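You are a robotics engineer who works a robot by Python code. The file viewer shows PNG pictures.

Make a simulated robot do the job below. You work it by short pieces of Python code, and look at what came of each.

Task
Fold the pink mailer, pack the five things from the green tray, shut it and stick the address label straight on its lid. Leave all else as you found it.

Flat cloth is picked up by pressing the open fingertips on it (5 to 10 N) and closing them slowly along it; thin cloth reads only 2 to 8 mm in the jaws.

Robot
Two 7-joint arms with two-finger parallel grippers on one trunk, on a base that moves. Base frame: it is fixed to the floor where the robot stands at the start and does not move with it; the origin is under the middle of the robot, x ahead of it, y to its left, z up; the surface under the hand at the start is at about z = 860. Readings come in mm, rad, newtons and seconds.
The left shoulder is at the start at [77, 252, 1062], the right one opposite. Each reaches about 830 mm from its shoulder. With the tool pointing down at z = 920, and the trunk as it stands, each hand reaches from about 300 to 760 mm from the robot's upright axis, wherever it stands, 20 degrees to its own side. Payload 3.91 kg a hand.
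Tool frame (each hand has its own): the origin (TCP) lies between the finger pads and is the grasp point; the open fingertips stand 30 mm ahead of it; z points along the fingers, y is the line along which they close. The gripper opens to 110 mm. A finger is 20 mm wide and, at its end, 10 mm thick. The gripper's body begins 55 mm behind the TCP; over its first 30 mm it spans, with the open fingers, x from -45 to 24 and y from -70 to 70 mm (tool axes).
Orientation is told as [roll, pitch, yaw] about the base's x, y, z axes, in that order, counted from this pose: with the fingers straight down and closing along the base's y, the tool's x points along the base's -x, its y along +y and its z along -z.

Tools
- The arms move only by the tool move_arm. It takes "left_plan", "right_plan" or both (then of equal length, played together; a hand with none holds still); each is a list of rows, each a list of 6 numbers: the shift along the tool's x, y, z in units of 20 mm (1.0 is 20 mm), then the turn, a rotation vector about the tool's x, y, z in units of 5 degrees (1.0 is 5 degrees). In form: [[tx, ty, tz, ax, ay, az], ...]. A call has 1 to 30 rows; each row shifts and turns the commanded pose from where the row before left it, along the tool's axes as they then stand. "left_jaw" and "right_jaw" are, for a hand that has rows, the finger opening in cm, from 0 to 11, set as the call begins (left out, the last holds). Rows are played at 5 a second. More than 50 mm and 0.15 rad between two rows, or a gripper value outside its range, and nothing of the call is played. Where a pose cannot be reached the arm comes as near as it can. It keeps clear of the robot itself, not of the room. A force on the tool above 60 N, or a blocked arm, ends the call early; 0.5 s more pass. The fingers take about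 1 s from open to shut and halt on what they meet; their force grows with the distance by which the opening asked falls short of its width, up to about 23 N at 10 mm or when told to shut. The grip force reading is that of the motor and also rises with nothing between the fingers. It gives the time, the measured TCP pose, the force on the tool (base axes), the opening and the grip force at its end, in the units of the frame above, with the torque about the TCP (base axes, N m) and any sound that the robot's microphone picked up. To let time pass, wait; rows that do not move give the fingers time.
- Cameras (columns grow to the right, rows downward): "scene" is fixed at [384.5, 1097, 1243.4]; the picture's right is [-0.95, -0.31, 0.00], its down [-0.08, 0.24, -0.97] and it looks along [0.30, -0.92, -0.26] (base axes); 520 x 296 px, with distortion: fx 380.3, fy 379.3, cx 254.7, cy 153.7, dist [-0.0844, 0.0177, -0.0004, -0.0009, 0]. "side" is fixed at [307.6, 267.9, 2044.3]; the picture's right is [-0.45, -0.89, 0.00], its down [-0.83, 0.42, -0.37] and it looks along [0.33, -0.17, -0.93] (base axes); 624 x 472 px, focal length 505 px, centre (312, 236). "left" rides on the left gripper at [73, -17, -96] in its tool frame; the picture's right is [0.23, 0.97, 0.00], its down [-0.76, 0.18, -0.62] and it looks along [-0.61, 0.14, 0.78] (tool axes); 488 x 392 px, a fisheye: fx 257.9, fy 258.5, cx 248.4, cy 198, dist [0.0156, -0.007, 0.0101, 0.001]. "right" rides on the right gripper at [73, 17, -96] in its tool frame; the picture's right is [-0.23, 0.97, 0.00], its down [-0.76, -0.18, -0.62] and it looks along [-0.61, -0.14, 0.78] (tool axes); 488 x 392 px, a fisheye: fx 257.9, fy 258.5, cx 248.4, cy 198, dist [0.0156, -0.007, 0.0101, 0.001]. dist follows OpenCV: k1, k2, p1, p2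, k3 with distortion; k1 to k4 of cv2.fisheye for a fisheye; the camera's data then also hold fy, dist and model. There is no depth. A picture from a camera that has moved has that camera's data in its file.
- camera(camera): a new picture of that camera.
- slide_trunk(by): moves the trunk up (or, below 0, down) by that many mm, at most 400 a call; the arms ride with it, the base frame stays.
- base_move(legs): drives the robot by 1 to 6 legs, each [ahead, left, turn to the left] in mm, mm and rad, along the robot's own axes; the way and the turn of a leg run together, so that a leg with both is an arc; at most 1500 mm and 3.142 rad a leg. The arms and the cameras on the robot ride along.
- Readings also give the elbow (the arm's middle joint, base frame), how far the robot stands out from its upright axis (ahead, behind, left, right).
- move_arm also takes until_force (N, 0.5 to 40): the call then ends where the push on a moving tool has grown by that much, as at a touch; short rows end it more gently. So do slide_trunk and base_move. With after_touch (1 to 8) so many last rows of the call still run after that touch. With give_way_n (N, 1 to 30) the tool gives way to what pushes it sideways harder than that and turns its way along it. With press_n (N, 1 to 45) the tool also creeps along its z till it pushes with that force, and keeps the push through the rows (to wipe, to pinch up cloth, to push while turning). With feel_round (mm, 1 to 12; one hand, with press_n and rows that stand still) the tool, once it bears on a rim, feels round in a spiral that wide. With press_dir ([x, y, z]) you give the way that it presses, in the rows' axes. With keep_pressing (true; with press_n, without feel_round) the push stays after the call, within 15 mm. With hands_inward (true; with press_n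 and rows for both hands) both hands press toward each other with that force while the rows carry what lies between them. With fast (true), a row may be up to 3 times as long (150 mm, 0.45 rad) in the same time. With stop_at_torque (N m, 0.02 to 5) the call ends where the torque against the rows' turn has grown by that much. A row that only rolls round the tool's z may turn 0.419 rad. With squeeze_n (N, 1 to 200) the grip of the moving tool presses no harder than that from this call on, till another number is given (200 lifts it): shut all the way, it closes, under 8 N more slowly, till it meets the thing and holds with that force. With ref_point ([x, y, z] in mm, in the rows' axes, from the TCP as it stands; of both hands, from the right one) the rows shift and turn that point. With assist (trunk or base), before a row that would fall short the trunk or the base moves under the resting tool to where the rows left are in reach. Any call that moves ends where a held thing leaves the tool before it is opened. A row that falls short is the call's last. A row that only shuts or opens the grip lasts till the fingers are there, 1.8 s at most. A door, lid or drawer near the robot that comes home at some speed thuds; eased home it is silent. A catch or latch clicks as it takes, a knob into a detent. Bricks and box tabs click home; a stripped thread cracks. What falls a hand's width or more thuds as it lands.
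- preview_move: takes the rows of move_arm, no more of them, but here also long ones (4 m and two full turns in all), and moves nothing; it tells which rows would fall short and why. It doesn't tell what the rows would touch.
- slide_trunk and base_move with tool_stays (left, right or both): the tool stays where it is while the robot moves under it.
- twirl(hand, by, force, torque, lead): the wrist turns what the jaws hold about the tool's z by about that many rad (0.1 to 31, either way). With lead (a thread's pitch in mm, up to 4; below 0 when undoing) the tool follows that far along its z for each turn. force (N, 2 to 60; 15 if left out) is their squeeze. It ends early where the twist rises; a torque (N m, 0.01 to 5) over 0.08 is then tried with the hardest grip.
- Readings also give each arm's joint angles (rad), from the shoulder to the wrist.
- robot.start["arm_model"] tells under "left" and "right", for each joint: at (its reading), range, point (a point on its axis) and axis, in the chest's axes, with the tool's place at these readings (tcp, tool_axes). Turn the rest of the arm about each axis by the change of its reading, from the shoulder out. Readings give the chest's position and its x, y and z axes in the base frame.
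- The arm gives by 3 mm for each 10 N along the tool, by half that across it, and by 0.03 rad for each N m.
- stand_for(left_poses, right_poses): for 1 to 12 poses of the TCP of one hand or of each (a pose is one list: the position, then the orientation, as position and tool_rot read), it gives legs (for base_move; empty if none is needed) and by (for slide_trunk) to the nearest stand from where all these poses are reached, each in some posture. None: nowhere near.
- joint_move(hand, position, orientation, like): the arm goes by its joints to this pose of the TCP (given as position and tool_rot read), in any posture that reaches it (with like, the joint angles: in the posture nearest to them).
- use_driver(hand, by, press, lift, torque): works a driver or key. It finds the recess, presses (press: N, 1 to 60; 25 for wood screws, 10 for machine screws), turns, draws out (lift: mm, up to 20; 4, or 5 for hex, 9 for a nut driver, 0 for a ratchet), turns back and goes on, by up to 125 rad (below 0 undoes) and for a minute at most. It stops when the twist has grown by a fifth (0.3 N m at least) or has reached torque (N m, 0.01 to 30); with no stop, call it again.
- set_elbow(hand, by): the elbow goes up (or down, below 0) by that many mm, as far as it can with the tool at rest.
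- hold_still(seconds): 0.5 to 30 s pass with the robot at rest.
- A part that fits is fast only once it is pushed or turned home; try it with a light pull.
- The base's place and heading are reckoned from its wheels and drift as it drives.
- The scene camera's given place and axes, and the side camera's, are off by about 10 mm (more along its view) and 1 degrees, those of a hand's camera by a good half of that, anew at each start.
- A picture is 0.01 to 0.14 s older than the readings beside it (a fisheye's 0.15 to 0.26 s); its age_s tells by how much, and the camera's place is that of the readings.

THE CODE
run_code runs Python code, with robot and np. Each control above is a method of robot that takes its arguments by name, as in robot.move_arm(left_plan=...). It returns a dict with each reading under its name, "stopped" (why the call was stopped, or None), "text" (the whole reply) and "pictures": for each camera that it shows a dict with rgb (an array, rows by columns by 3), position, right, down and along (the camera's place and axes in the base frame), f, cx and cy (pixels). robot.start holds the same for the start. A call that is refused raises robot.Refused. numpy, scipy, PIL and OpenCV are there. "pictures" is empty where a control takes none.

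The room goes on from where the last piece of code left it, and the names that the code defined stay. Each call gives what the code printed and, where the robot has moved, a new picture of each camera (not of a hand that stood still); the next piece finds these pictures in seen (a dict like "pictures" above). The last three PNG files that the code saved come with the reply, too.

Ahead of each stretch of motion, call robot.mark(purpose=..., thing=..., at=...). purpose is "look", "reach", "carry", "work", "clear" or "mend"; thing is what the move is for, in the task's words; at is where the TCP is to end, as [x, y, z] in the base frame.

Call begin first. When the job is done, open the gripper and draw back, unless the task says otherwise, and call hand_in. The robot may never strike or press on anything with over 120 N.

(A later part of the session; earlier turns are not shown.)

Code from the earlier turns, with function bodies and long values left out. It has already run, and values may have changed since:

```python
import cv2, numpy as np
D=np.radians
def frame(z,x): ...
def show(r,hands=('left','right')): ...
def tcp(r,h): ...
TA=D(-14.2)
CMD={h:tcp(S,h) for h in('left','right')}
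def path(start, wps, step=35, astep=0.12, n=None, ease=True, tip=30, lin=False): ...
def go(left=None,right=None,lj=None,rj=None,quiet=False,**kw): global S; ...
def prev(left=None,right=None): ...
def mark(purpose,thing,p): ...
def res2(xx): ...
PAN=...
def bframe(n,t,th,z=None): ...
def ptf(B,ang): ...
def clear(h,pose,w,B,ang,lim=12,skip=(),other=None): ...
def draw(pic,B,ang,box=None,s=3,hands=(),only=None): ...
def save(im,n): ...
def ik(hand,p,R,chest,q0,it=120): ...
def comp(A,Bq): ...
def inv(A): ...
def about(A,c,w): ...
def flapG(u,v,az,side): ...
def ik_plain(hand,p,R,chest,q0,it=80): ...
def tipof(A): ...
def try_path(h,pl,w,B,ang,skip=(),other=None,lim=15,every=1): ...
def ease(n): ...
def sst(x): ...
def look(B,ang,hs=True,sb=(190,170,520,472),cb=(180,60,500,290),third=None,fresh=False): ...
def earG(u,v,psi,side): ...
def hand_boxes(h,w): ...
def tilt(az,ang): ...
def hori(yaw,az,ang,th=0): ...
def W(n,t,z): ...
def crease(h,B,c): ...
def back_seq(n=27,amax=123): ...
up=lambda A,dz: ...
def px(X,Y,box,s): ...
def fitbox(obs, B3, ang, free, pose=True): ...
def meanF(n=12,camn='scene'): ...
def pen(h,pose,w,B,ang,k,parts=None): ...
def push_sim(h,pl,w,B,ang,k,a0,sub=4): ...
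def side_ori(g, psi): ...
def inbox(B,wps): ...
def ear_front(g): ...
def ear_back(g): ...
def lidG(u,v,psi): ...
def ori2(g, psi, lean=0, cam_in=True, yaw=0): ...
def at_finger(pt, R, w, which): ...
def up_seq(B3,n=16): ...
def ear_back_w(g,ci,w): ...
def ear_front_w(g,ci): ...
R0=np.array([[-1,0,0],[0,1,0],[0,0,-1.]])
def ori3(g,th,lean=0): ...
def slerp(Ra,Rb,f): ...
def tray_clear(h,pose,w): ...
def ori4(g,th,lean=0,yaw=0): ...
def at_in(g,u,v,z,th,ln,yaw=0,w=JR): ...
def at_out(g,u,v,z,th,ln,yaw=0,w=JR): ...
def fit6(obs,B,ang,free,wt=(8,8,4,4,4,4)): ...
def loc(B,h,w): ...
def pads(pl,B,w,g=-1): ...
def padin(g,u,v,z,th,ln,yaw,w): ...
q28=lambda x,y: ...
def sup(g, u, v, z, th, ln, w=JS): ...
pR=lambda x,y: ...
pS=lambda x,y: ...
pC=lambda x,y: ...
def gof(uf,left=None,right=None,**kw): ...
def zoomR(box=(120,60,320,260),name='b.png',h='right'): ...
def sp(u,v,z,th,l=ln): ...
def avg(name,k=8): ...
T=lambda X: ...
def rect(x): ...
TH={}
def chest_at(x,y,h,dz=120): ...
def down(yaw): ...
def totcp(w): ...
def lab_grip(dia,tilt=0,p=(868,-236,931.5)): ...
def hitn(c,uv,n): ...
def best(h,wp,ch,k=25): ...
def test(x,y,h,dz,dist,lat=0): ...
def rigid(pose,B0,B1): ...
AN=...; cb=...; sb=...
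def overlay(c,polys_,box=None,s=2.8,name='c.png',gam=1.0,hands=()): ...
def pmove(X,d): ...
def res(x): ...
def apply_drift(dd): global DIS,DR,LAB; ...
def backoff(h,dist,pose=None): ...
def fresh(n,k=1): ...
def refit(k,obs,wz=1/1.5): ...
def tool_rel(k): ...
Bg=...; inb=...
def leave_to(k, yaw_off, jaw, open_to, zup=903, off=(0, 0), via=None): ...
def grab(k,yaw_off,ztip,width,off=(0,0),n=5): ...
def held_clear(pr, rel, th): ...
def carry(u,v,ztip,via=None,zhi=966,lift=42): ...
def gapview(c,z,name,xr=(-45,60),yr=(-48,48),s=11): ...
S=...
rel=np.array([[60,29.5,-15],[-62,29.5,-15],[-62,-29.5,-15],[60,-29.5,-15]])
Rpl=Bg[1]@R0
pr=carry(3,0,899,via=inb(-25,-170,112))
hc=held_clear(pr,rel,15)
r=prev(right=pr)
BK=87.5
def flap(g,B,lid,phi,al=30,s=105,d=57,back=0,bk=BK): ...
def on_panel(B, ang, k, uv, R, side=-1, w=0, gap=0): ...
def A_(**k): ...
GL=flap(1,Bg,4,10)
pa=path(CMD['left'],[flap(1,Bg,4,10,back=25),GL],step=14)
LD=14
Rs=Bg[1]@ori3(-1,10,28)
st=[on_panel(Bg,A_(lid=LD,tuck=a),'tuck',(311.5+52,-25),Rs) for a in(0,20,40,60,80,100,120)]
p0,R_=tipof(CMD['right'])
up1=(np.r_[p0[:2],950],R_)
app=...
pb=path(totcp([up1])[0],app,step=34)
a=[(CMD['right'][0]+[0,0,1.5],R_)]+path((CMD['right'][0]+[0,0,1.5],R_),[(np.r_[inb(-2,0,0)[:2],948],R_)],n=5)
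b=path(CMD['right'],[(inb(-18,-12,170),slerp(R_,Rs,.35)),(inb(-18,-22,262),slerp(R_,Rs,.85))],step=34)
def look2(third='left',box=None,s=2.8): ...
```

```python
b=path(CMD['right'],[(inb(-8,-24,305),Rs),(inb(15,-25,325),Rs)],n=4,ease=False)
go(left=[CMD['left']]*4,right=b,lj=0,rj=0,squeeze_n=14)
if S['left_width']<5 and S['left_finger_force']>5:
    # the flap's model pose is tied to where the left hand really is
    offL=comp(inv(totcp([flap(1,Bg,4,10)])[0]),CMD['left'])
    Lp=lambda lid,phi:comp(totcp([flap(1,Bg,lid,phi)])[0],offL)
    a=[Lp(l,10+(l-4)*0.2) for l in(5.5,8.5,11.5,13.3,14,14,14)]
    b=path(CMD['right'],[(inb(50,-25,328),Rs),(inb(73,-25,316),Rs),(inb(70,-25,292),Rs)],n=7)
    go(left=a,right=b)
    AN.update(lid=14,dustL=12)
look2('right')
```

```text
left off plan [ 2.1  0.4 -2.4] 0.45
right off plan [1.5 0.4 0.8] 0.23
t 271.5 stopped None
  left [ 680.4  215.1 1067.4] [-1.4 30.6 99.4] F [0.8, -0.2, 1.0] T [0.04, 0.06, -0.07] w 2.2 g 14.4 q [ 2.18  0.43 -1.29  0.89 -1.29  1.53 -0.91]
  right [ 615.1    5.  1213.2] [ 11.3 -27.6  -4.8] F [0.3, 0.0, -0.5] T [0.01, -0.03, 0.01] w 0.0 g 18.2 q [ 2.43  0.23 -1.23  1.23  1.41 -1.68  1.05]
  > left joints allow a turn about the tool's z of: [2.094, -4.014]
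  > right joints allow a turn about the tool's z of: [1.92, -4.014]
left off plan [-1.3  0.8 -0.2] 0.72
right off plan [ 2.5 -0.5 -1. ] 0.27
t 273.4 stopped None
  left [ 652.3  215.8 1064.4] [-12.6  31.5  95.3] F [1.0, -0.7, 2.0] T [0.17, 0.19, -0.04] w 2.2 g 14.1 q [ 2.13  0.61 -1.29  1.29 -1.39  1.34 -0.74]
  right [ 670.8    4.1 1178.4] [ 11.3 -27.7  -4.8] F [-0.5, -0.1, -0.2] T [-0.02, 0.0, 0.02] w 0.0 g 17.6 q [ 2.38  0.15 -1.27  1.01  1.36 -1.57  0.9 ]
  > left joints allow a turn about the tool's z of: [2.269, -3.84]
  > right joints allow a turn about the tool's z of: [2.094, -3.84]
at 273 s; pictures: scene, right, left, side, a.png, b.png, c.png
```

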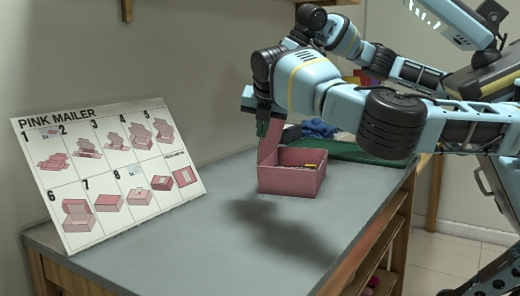

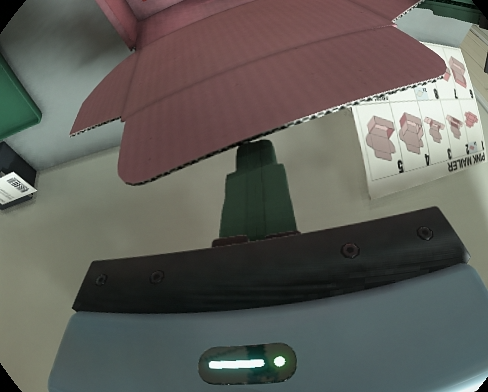

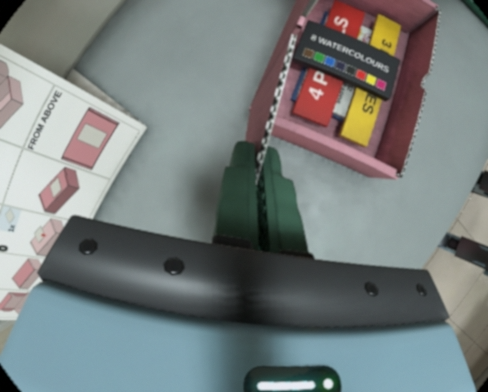

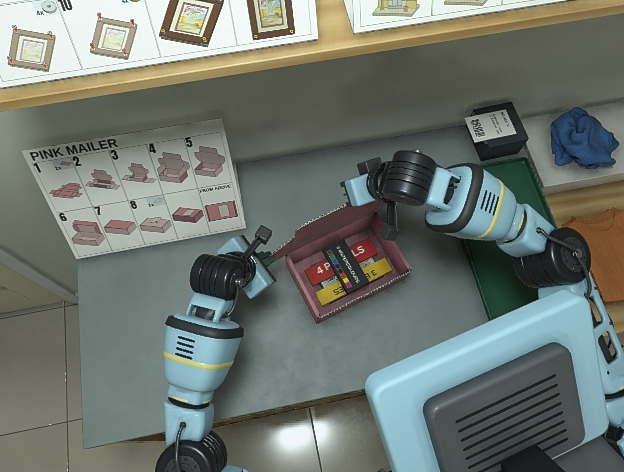

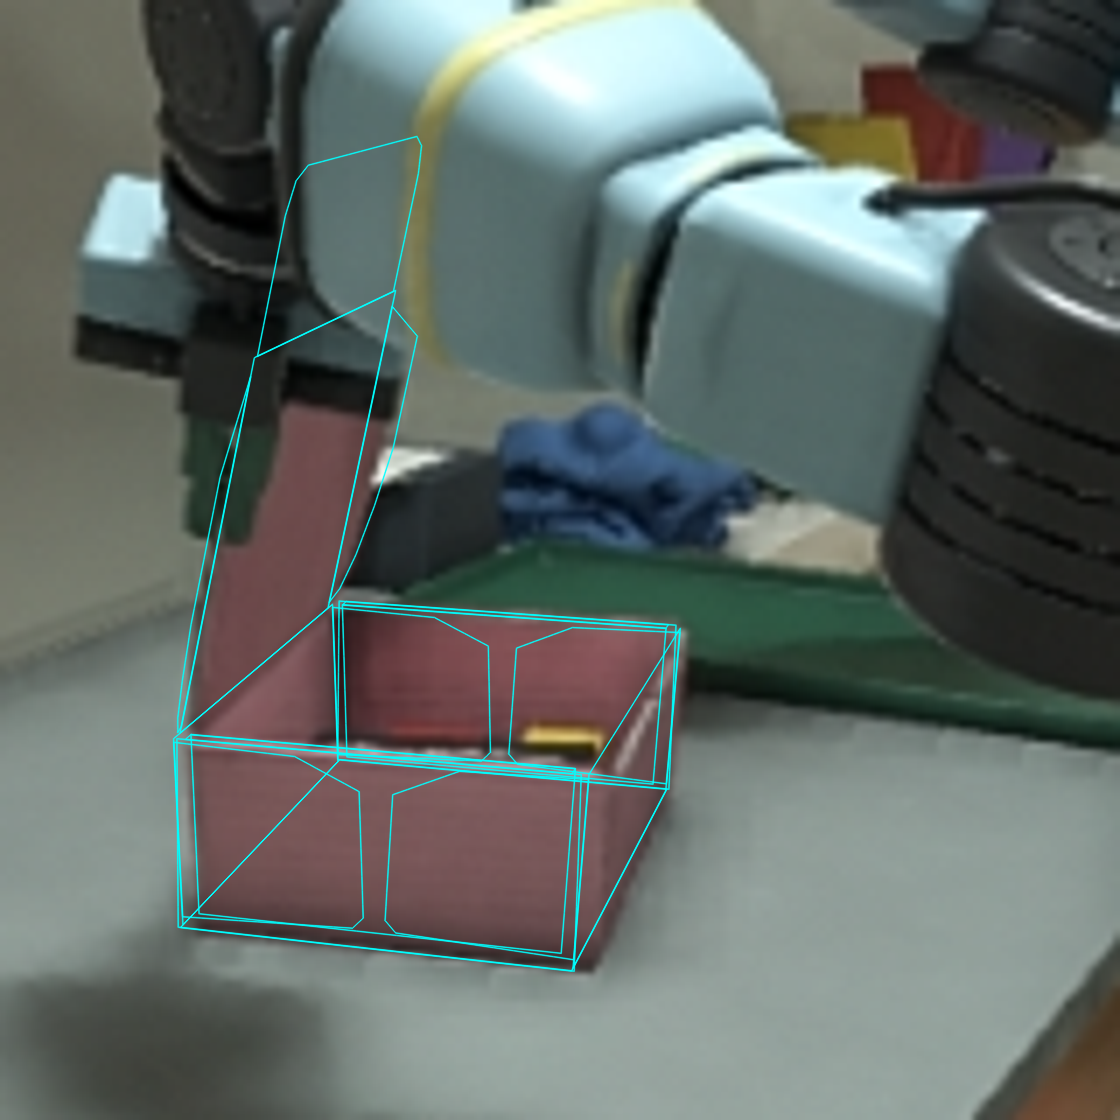

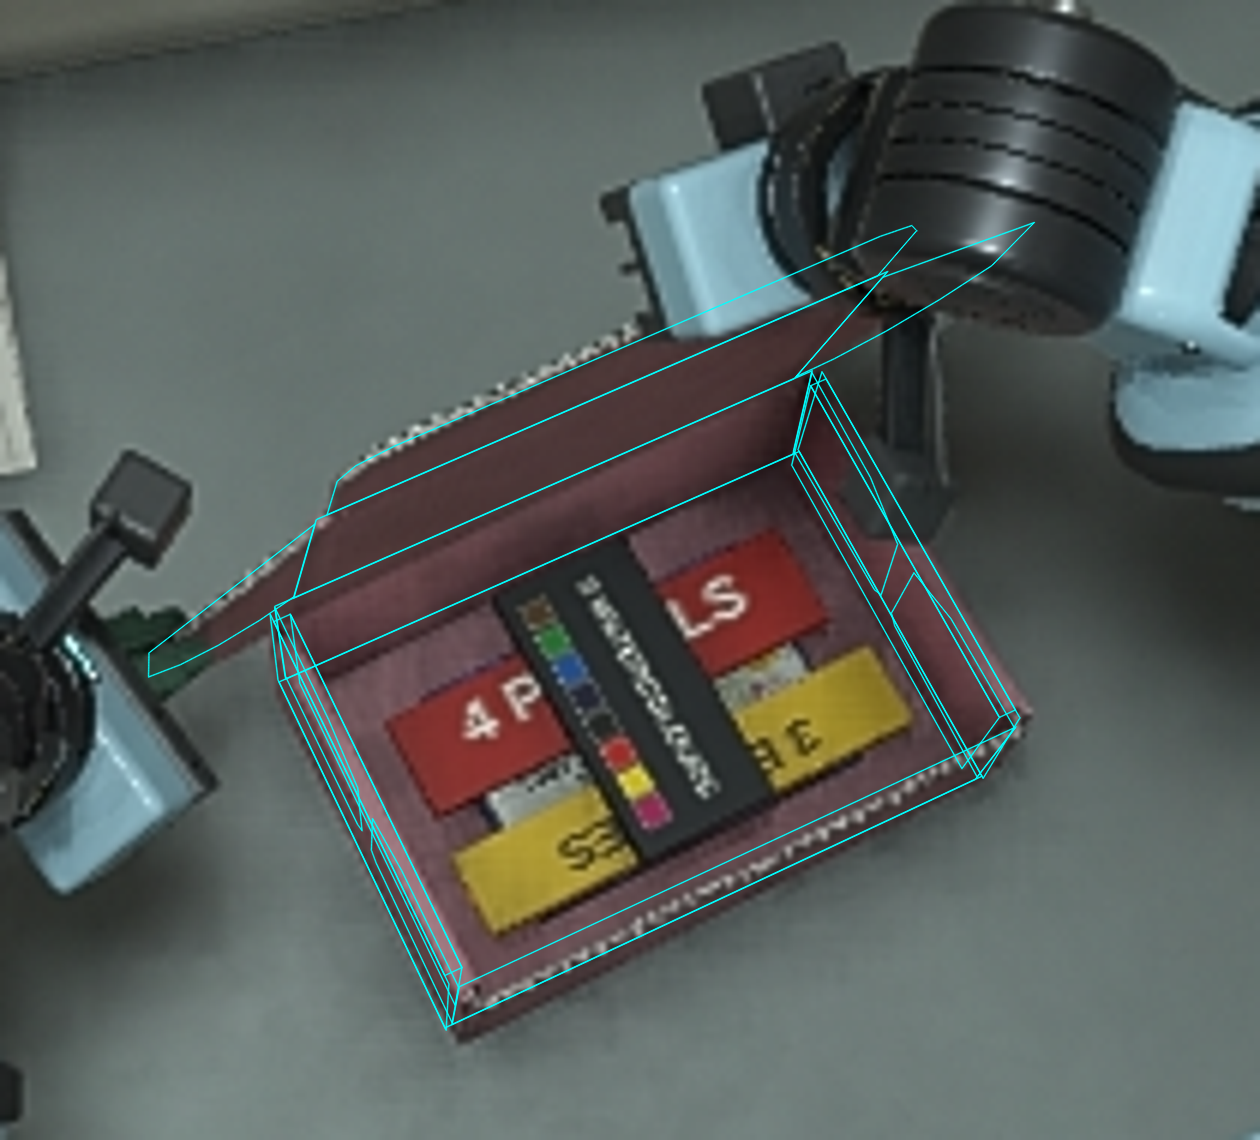

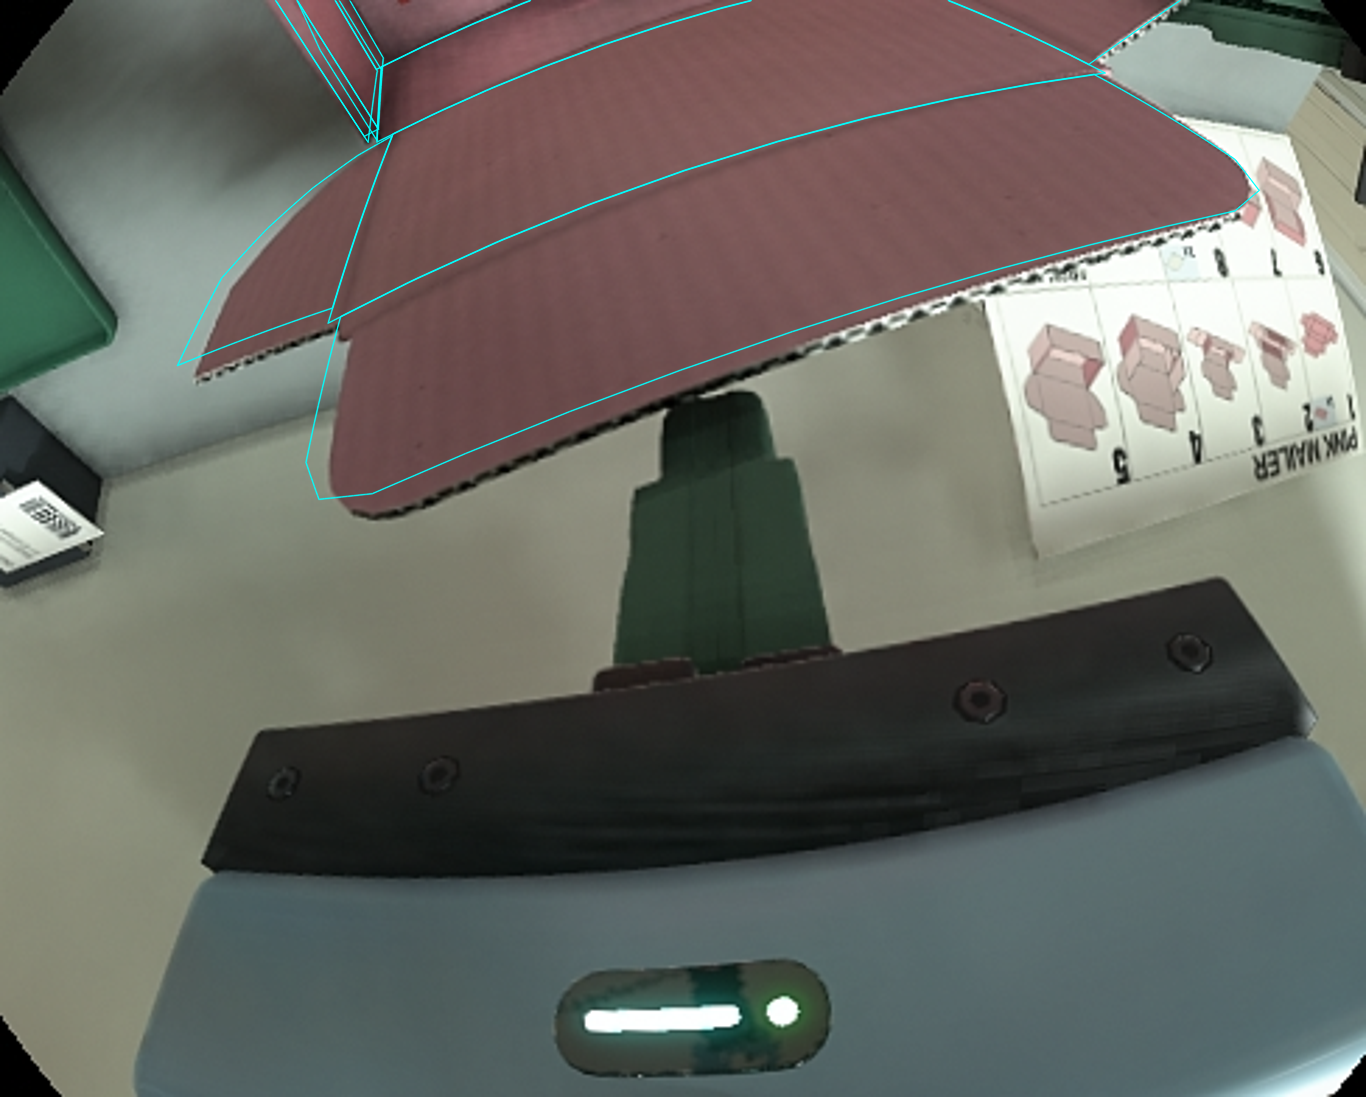

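```python
for k,v in PAN.items(): print(k,v[0],v[1],np.round(v[2],1).tolist())
print(AN); print(Bg); print('offL',offL); print(BK)
CS=fresh('scene',6); CD=fresh('side',6); CR=fresh('right',3); CL=fresh('left',3)
save(draw(CS,Bg,AN,cb,7),'a.png'); save(draw(CD,Bg,AN,sb,6),'b.png'); save(draw(CR,Bg,AN,None,2.8),'c.png')
```

```text
bot None None [[-79.0, -120.5], [79.0, -120.5], [79.0, 120.5], [-79.0, 120.5]]
front bot ((-79.0, 0), (-1, 0)) [[-79.0, -117.5], [-157.5, -117.5], [-157.5, 117.5], [-79.0, 117.5]]
back bot ((79.0, 0), (1, 0)) [[79.0, -117.5], [157.0, -117.5], [157.0, 117.5], [79.0, 117.5]]
lid back ((157.0, 0), (1, 0)) [[157.0, -109.5], [311.5, -109.5], [311.5, 109.5], [157.0, 109.5]]
tuck lid ((311.5, 0), (1, 0)) [[311.5, -105.5], [366.0, -105.5], [379.0, -100.0], [384.0, -87.0], [384.0, 87.0], [379.0, 100.0], [366.0, 105.5], [311.5, 105.5]]
efL front ((0, 117.5), (0, 1)) [[-82.5, 117.5], [-82.5, 188.0], [-87.0, 192.5], [-139.0, 192.5], [-152.0, 167.0], [-155.5, 117.5]]
ebL back ((0, 117.5), (0, 1)) [[82.5, 117.5], [82.5, 188.0], [87.0, 192.5], [139.0, 192.5], [152.0, 167.0], [155.5, 117.5]]
dustL lid ((0, 109.5), (0, 1)) [[160.0, 109.5], [163.0, 126.0], [176.0, 146.0], [197.0, 164.0], [224.0, 178.5], [280.5, 178.5], [304.0, 109.5]]
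outL bot ((0, 120.5), (0, 1)) [[-80.0, 120.5], [-80.0, 199.5], [80.0, 199.5], [80.0, 120.5]]
spL outL ((0, 199.5), (0, 1)) [[-76.5, 199.5], [-76.5, 206.5], [76.5, 206.5], [76.5, 199.5]]
inL spL ((0, 206.5), (0, 1)) [[-76.5, 206.5], [-73.5, 281.5], [73.5, 281.5], [76.5, 206.5]]
efR front ((0, -117.5), (0, -1)) [[-82.5, -117.5], [-82.5, -188.0], [-87.0, -192.5], [-139.0, -192.5], [-152.0, -167.0], [-155.5, -117.5]]
ebR back ((0, -117.5), (0, -1)) [[82.5, -117.5], [82.5, -188.0], [87.0, -192.5], [139.0, -192.5], [152.0, -167.0], [155.5, -117.5]]
dustR lid ((0, -109.5), (0, -1)) [[160.0, -109.5], [163.0, -126.0], [176.0, -146.0], [197.0, -164.0], [224.0, -178.5], [280.5, -178.5], [304.0, -109.5]]
outR bot ((0, -120.5), (0, -1)) [[-80.0, -120.5], [-80.0, -199.5], [80.0, -199.5], [80.0, -120.5]]
spR outR ((0, -199.5), (0, -1)) [[-76.5, -199.5], [-76.5, -206.5], [76.5, -206.5], [76.5, -199.5]]
inR spR ((0, -206.5), (0, -1)) [[-76.5, -206.5], [-73.5, -281.5], [73.5, -281.5], [76.5, -206.5]]
{'front': 87.5, 'back': 87.5, 'efL': 90, 'efR': 90, 'ebL': 90, 'ebR': 90, 'outL': 90, 'outR': 90, 'spL': 90, 'spR': 90, 'inL': 90, 'inR': 90, 'lid': 14, 'dustL': 12, 'dustR': 0, 'tuck': 0}
(array([612.49382088,  34.58185028, 861.3       ]), array([[ 0.99999223, -0.00394297,  0.        ],
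       [ 0.00394297,  0.99999223,  0.        ],
       [ 0.        ,  0.        ,  1.        ]]))
offL (array([0., 0., 0.]), array([[ 1.,  0., -0.],
       [-0.,  1., -0.],
       [-0.,  0.,  1.]]))
87.5
at 273 s; pictures: a.png, b.png, c.png
```

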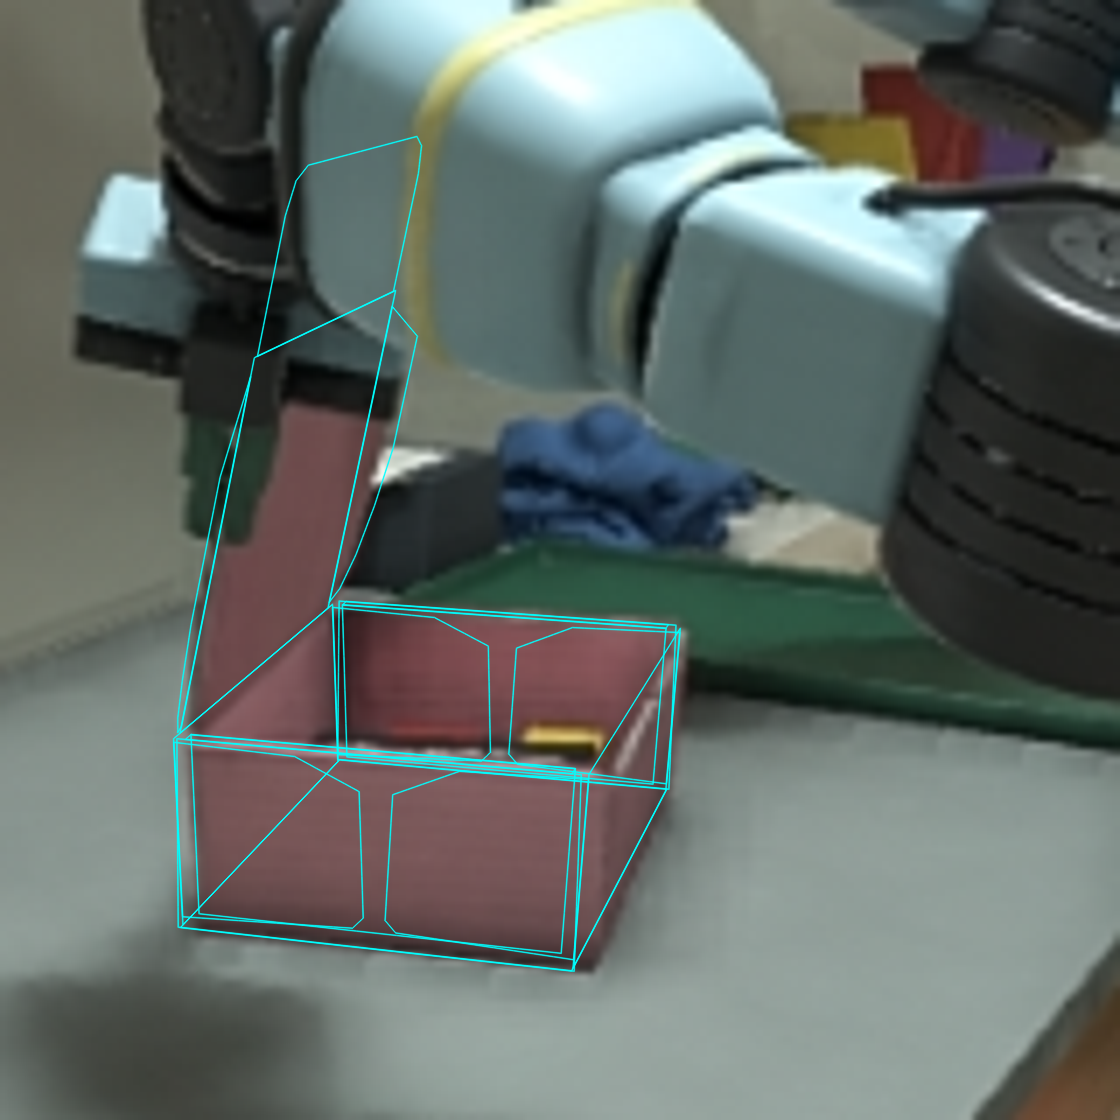

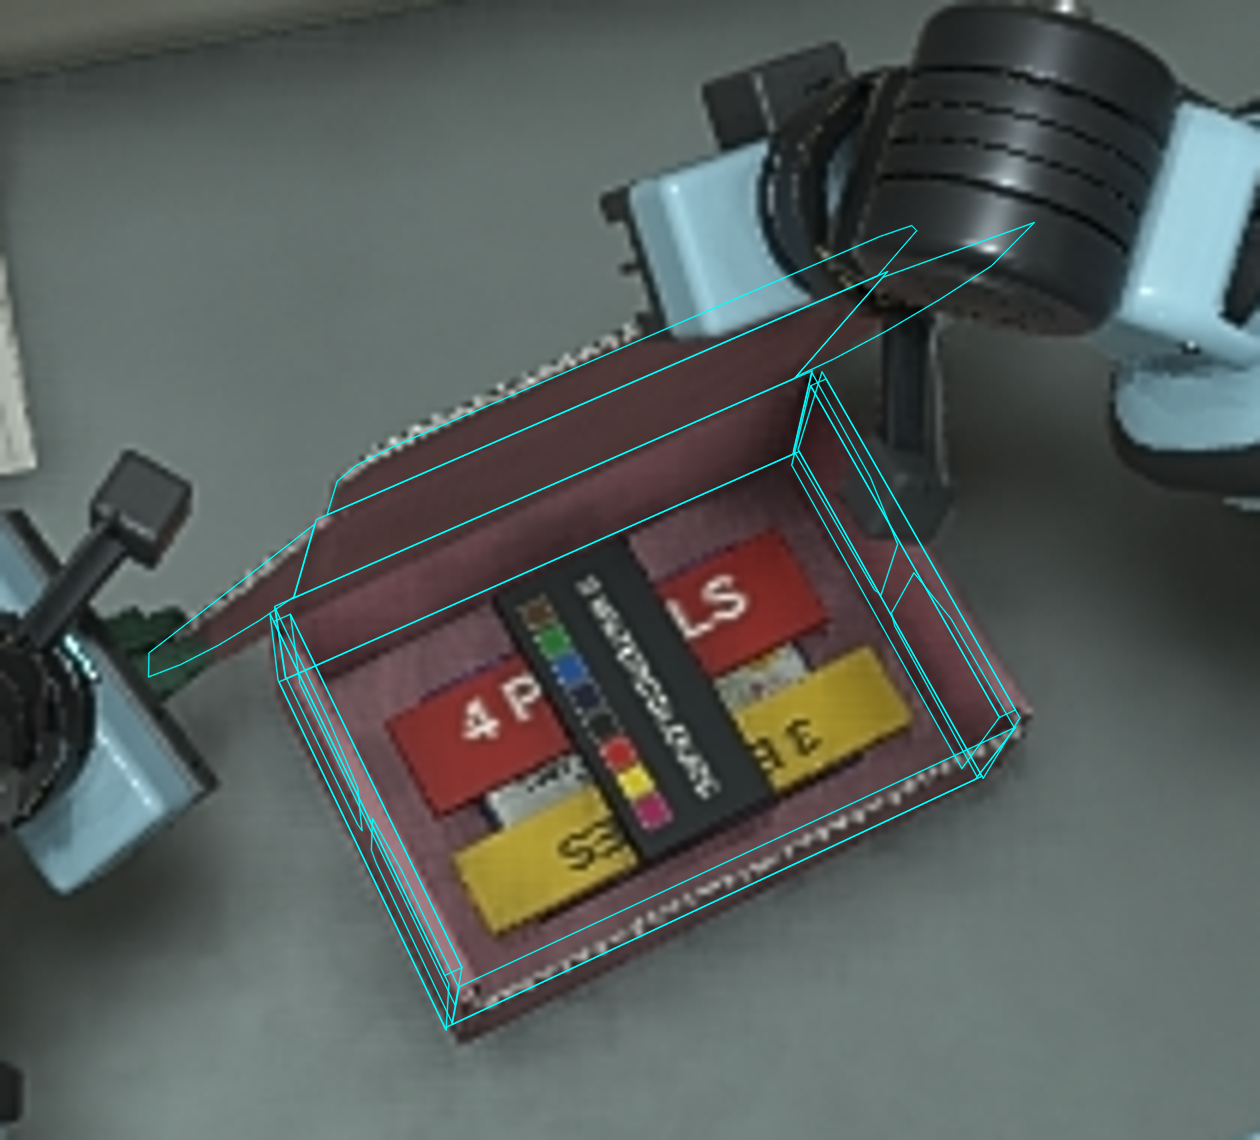

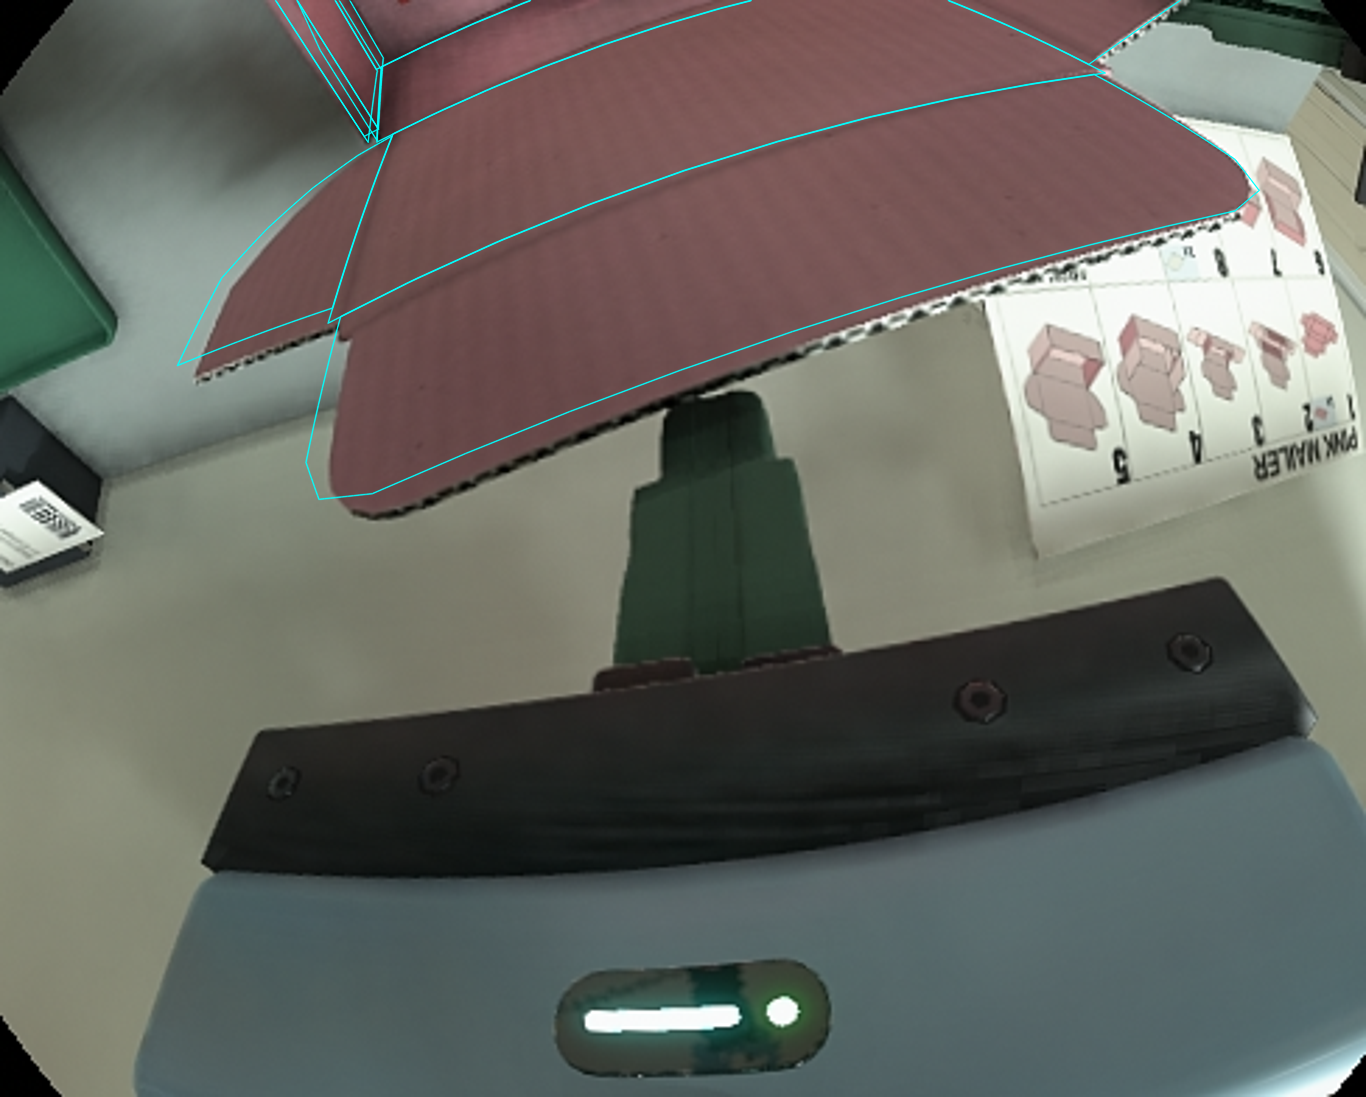

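```python
def gam(c,g=0.7):
    c=dict(c); c['rgb']=(255*(c['rgb']/255.)**g).astype(np.uint8); return c
save(draw(gam(CS),None,None,(245,135,340,210),13),'a.png'); save(draw(gam(CD),None,None,(275,195,425,335),9),'b.png'); save(draw(gam(CL,0.8),Bg,AN,None,2.8),'c.png')
```

```text
at 273 s; pictures: a.png, b.png, c.png
```

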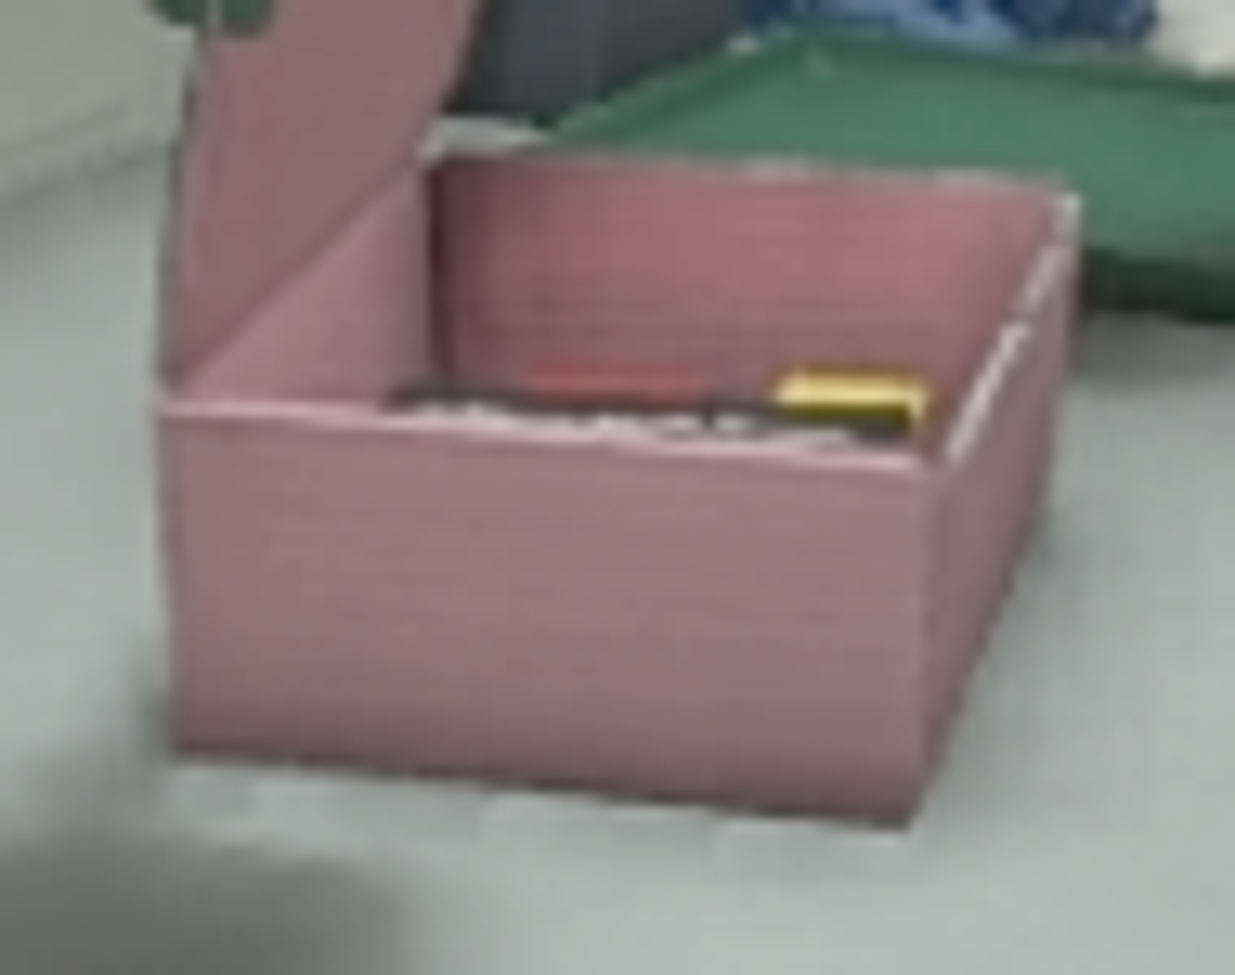

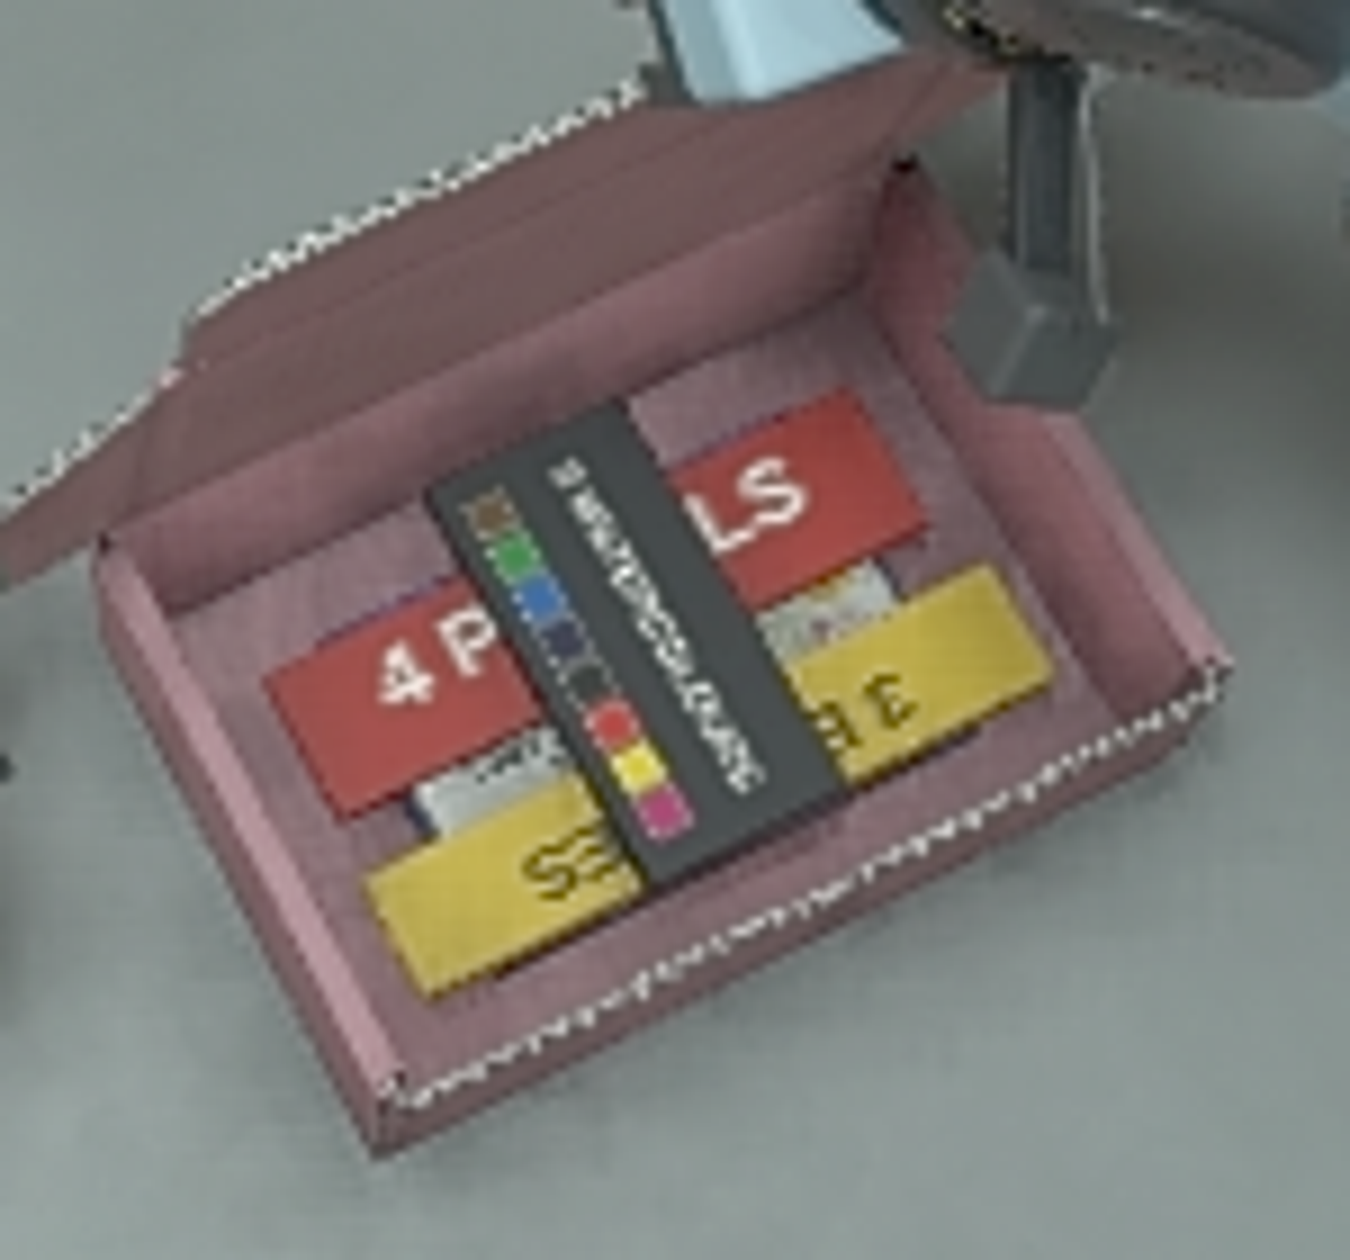

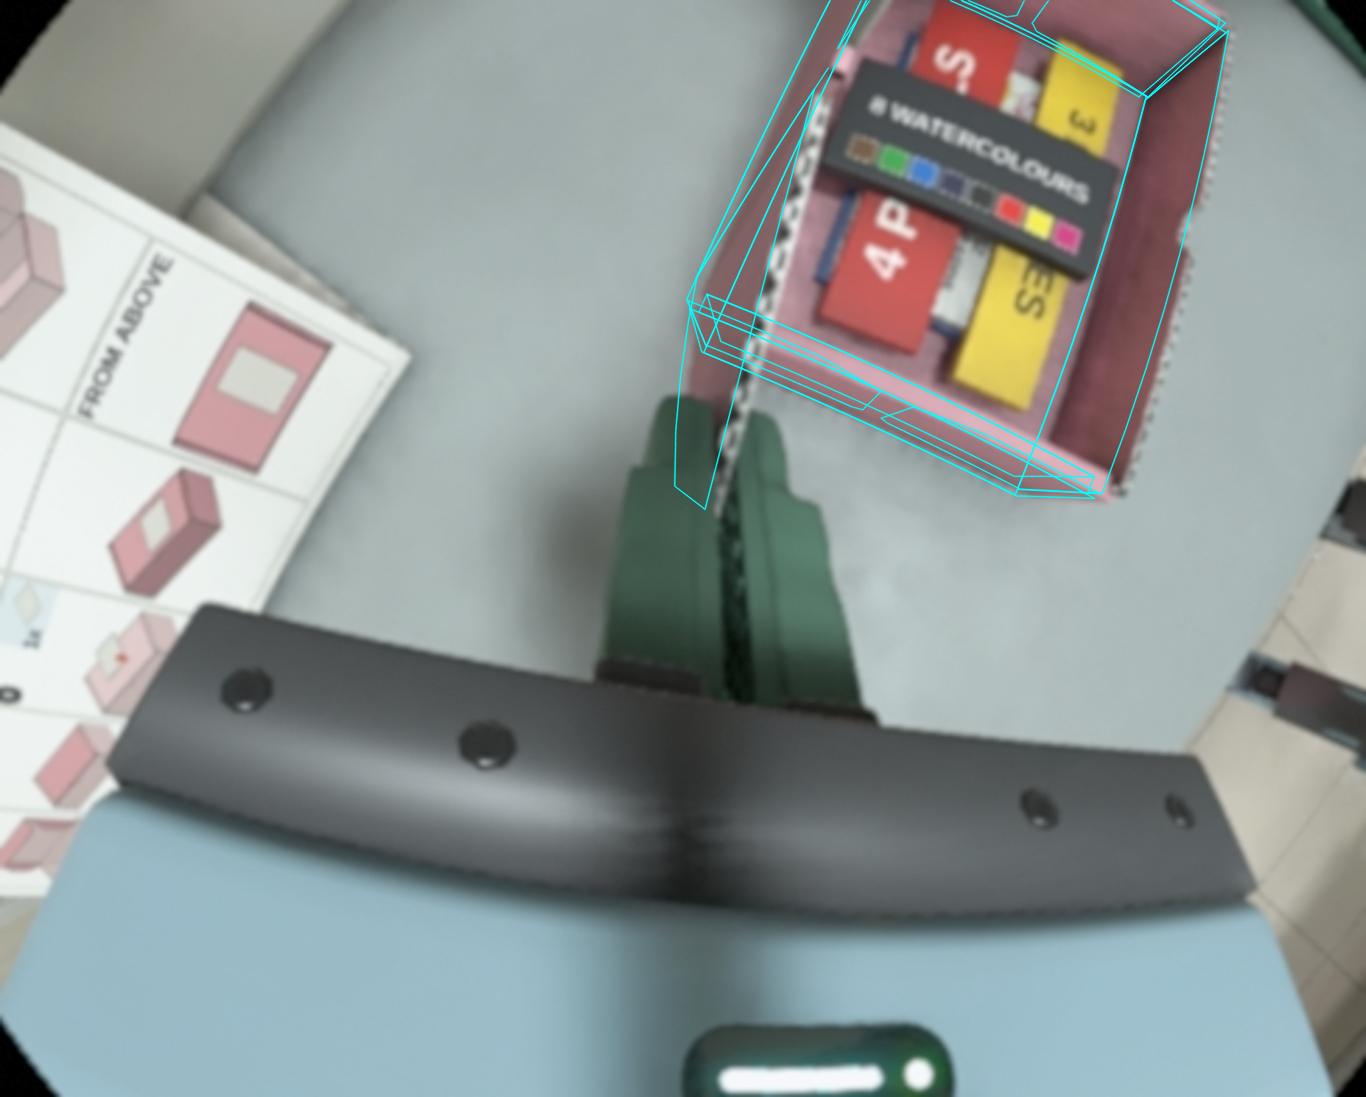

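```python
b1=(245,135,340,210); b2=(275,195,425,335)
obs=[(CS,'bot',(80,122),px(172,748,b1,13)),(CS,'bot',(-80,122),px(912,824,b1,13)),(CS,'front',(-157.5,117.5),px(952,460,b1,13)),(CS,'front',(-157.5,-117.5),px(1072,200,b1,13)),
 (CD,'front',(-157.5,117.5),px(402,1105,b2,9)),(CD,'front',(-157.5,-117.5),px(1218,693,b2,9)),(CD,'bot',(-80,122),px(378,1158,b2,9)),(CD,'back',(157,117.5),px(100,540,b2,9)),(CD,'back',(157,-117.5),px(908,160,b2,9)),
 (CL,'front',(-157.5,117.5),q28(1122,493)),(CL,'front',(-157.5,-117.5),q28(1232,33)),
 (CR,'tuck',(311.5,-105.5),q28(347,338)),(CR,'tuck',(311.5,105.5),q28(1102,76)),(CR,'dustR',(280.5,-178.5),q28(197,378)),(CR,'tuck',(384,-87),q28(400,514)),(CR,'tuck',(384,87),q28(1240,214))]
B3=np.r_[T(Bg[0])[:2],np.degrees(np.arctan2(Bg[1][1,0],Bg[1][0,0])-TA)]; print(B3)
b3,an=fitbox(obs,B3,AN,['front','back','lid','tuck','dustR'])
Bn=bframe(*b3,z=861.3); print(Bn[0],np.degrees(np.arctan2(Bn[1][1,0],Bn[1][0,0])))
# left grip in the refit model
for lid in (an['lid'],):
  for phi in (8,10,12,14):
    a=dict(an); a['dustL']=phi; p,R=ptf(Bn,a)['dustL']; tp=tipof(tcp(S,'left')); print(phi,(R.T@(tp[0]-p)).round(1),(R.T@tp[1]).round(3)[2])
save(draw(CS,Bn,an,cb,7),'a.png'); save(draw(CD,Bn,an,sb,6),'b.png'); save(draw(CR,Bn,an,None,2.8),'c.png')
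show(S,('left','right'))
```

```text
[585.3        183.8         14.42591596]
box [582.4 182.5  16.3] {'front': 85.8, 'back': 89.3, 'lid': 8.9, 'tuck': 3.4, 'dustR': -0.4} res [-0.8, 0.6, -0.4, 0.4, -0.4, 0.2, 0.3, -0.8, -0.0, -0.2, 0.5, -0.9, -0.7, 0.4, 0.5, -0.2, -1.0, -0.1, 0.8, 1.1, -0.1, -1.8, 4.2, -1.4, -0.2, 0.1, -0.5, 0.5, -1.7, 0.0, 0.7, 1.1]
[609.37019171  34.03202942 861.3       ] 2.1095906522136727
8 [259.4 165.8   0.7] [-0.002  0.998 -0.056]
10 [259.4 165.8  -1.3] [ 0.028  0.999 -0.038]
12 [259.4 165.7  -3.3] [ 0.058  0.998 -0.02 ]
14 [259.4 165.6  -5.2] [ 0.088  0.996 -0.002]
t 273.4 stopped None
  left [ 652.3  215.8 1064.4] [-12.6  31.5  95.3] F [1.0, -0.7, 2.0] T [0.17, 0.19, -0.04] w 2.2 g 14.1 q [ 2.13  0.61 -1.29  1.29 -1.39  1.34 -0.74]
  right [ 670.8    4.1 1178.4] [ 11.3 -27.7  -4.8] F [-0.5, -0.1, -0.2] T [-0.02, 0.0, 0.02] w 0.0 g 17.6 q [ 2.38  0.15 -1.27  1.01  1.36 -1.57  0.9 ]
  > left joints allow a turn about the tool's z of: [2.269, -3.84]
  > right joints allow a turn about the tool's z of: [2.094, -3.84]
at 273 s; pictures: a.png, b.png, c.png
```

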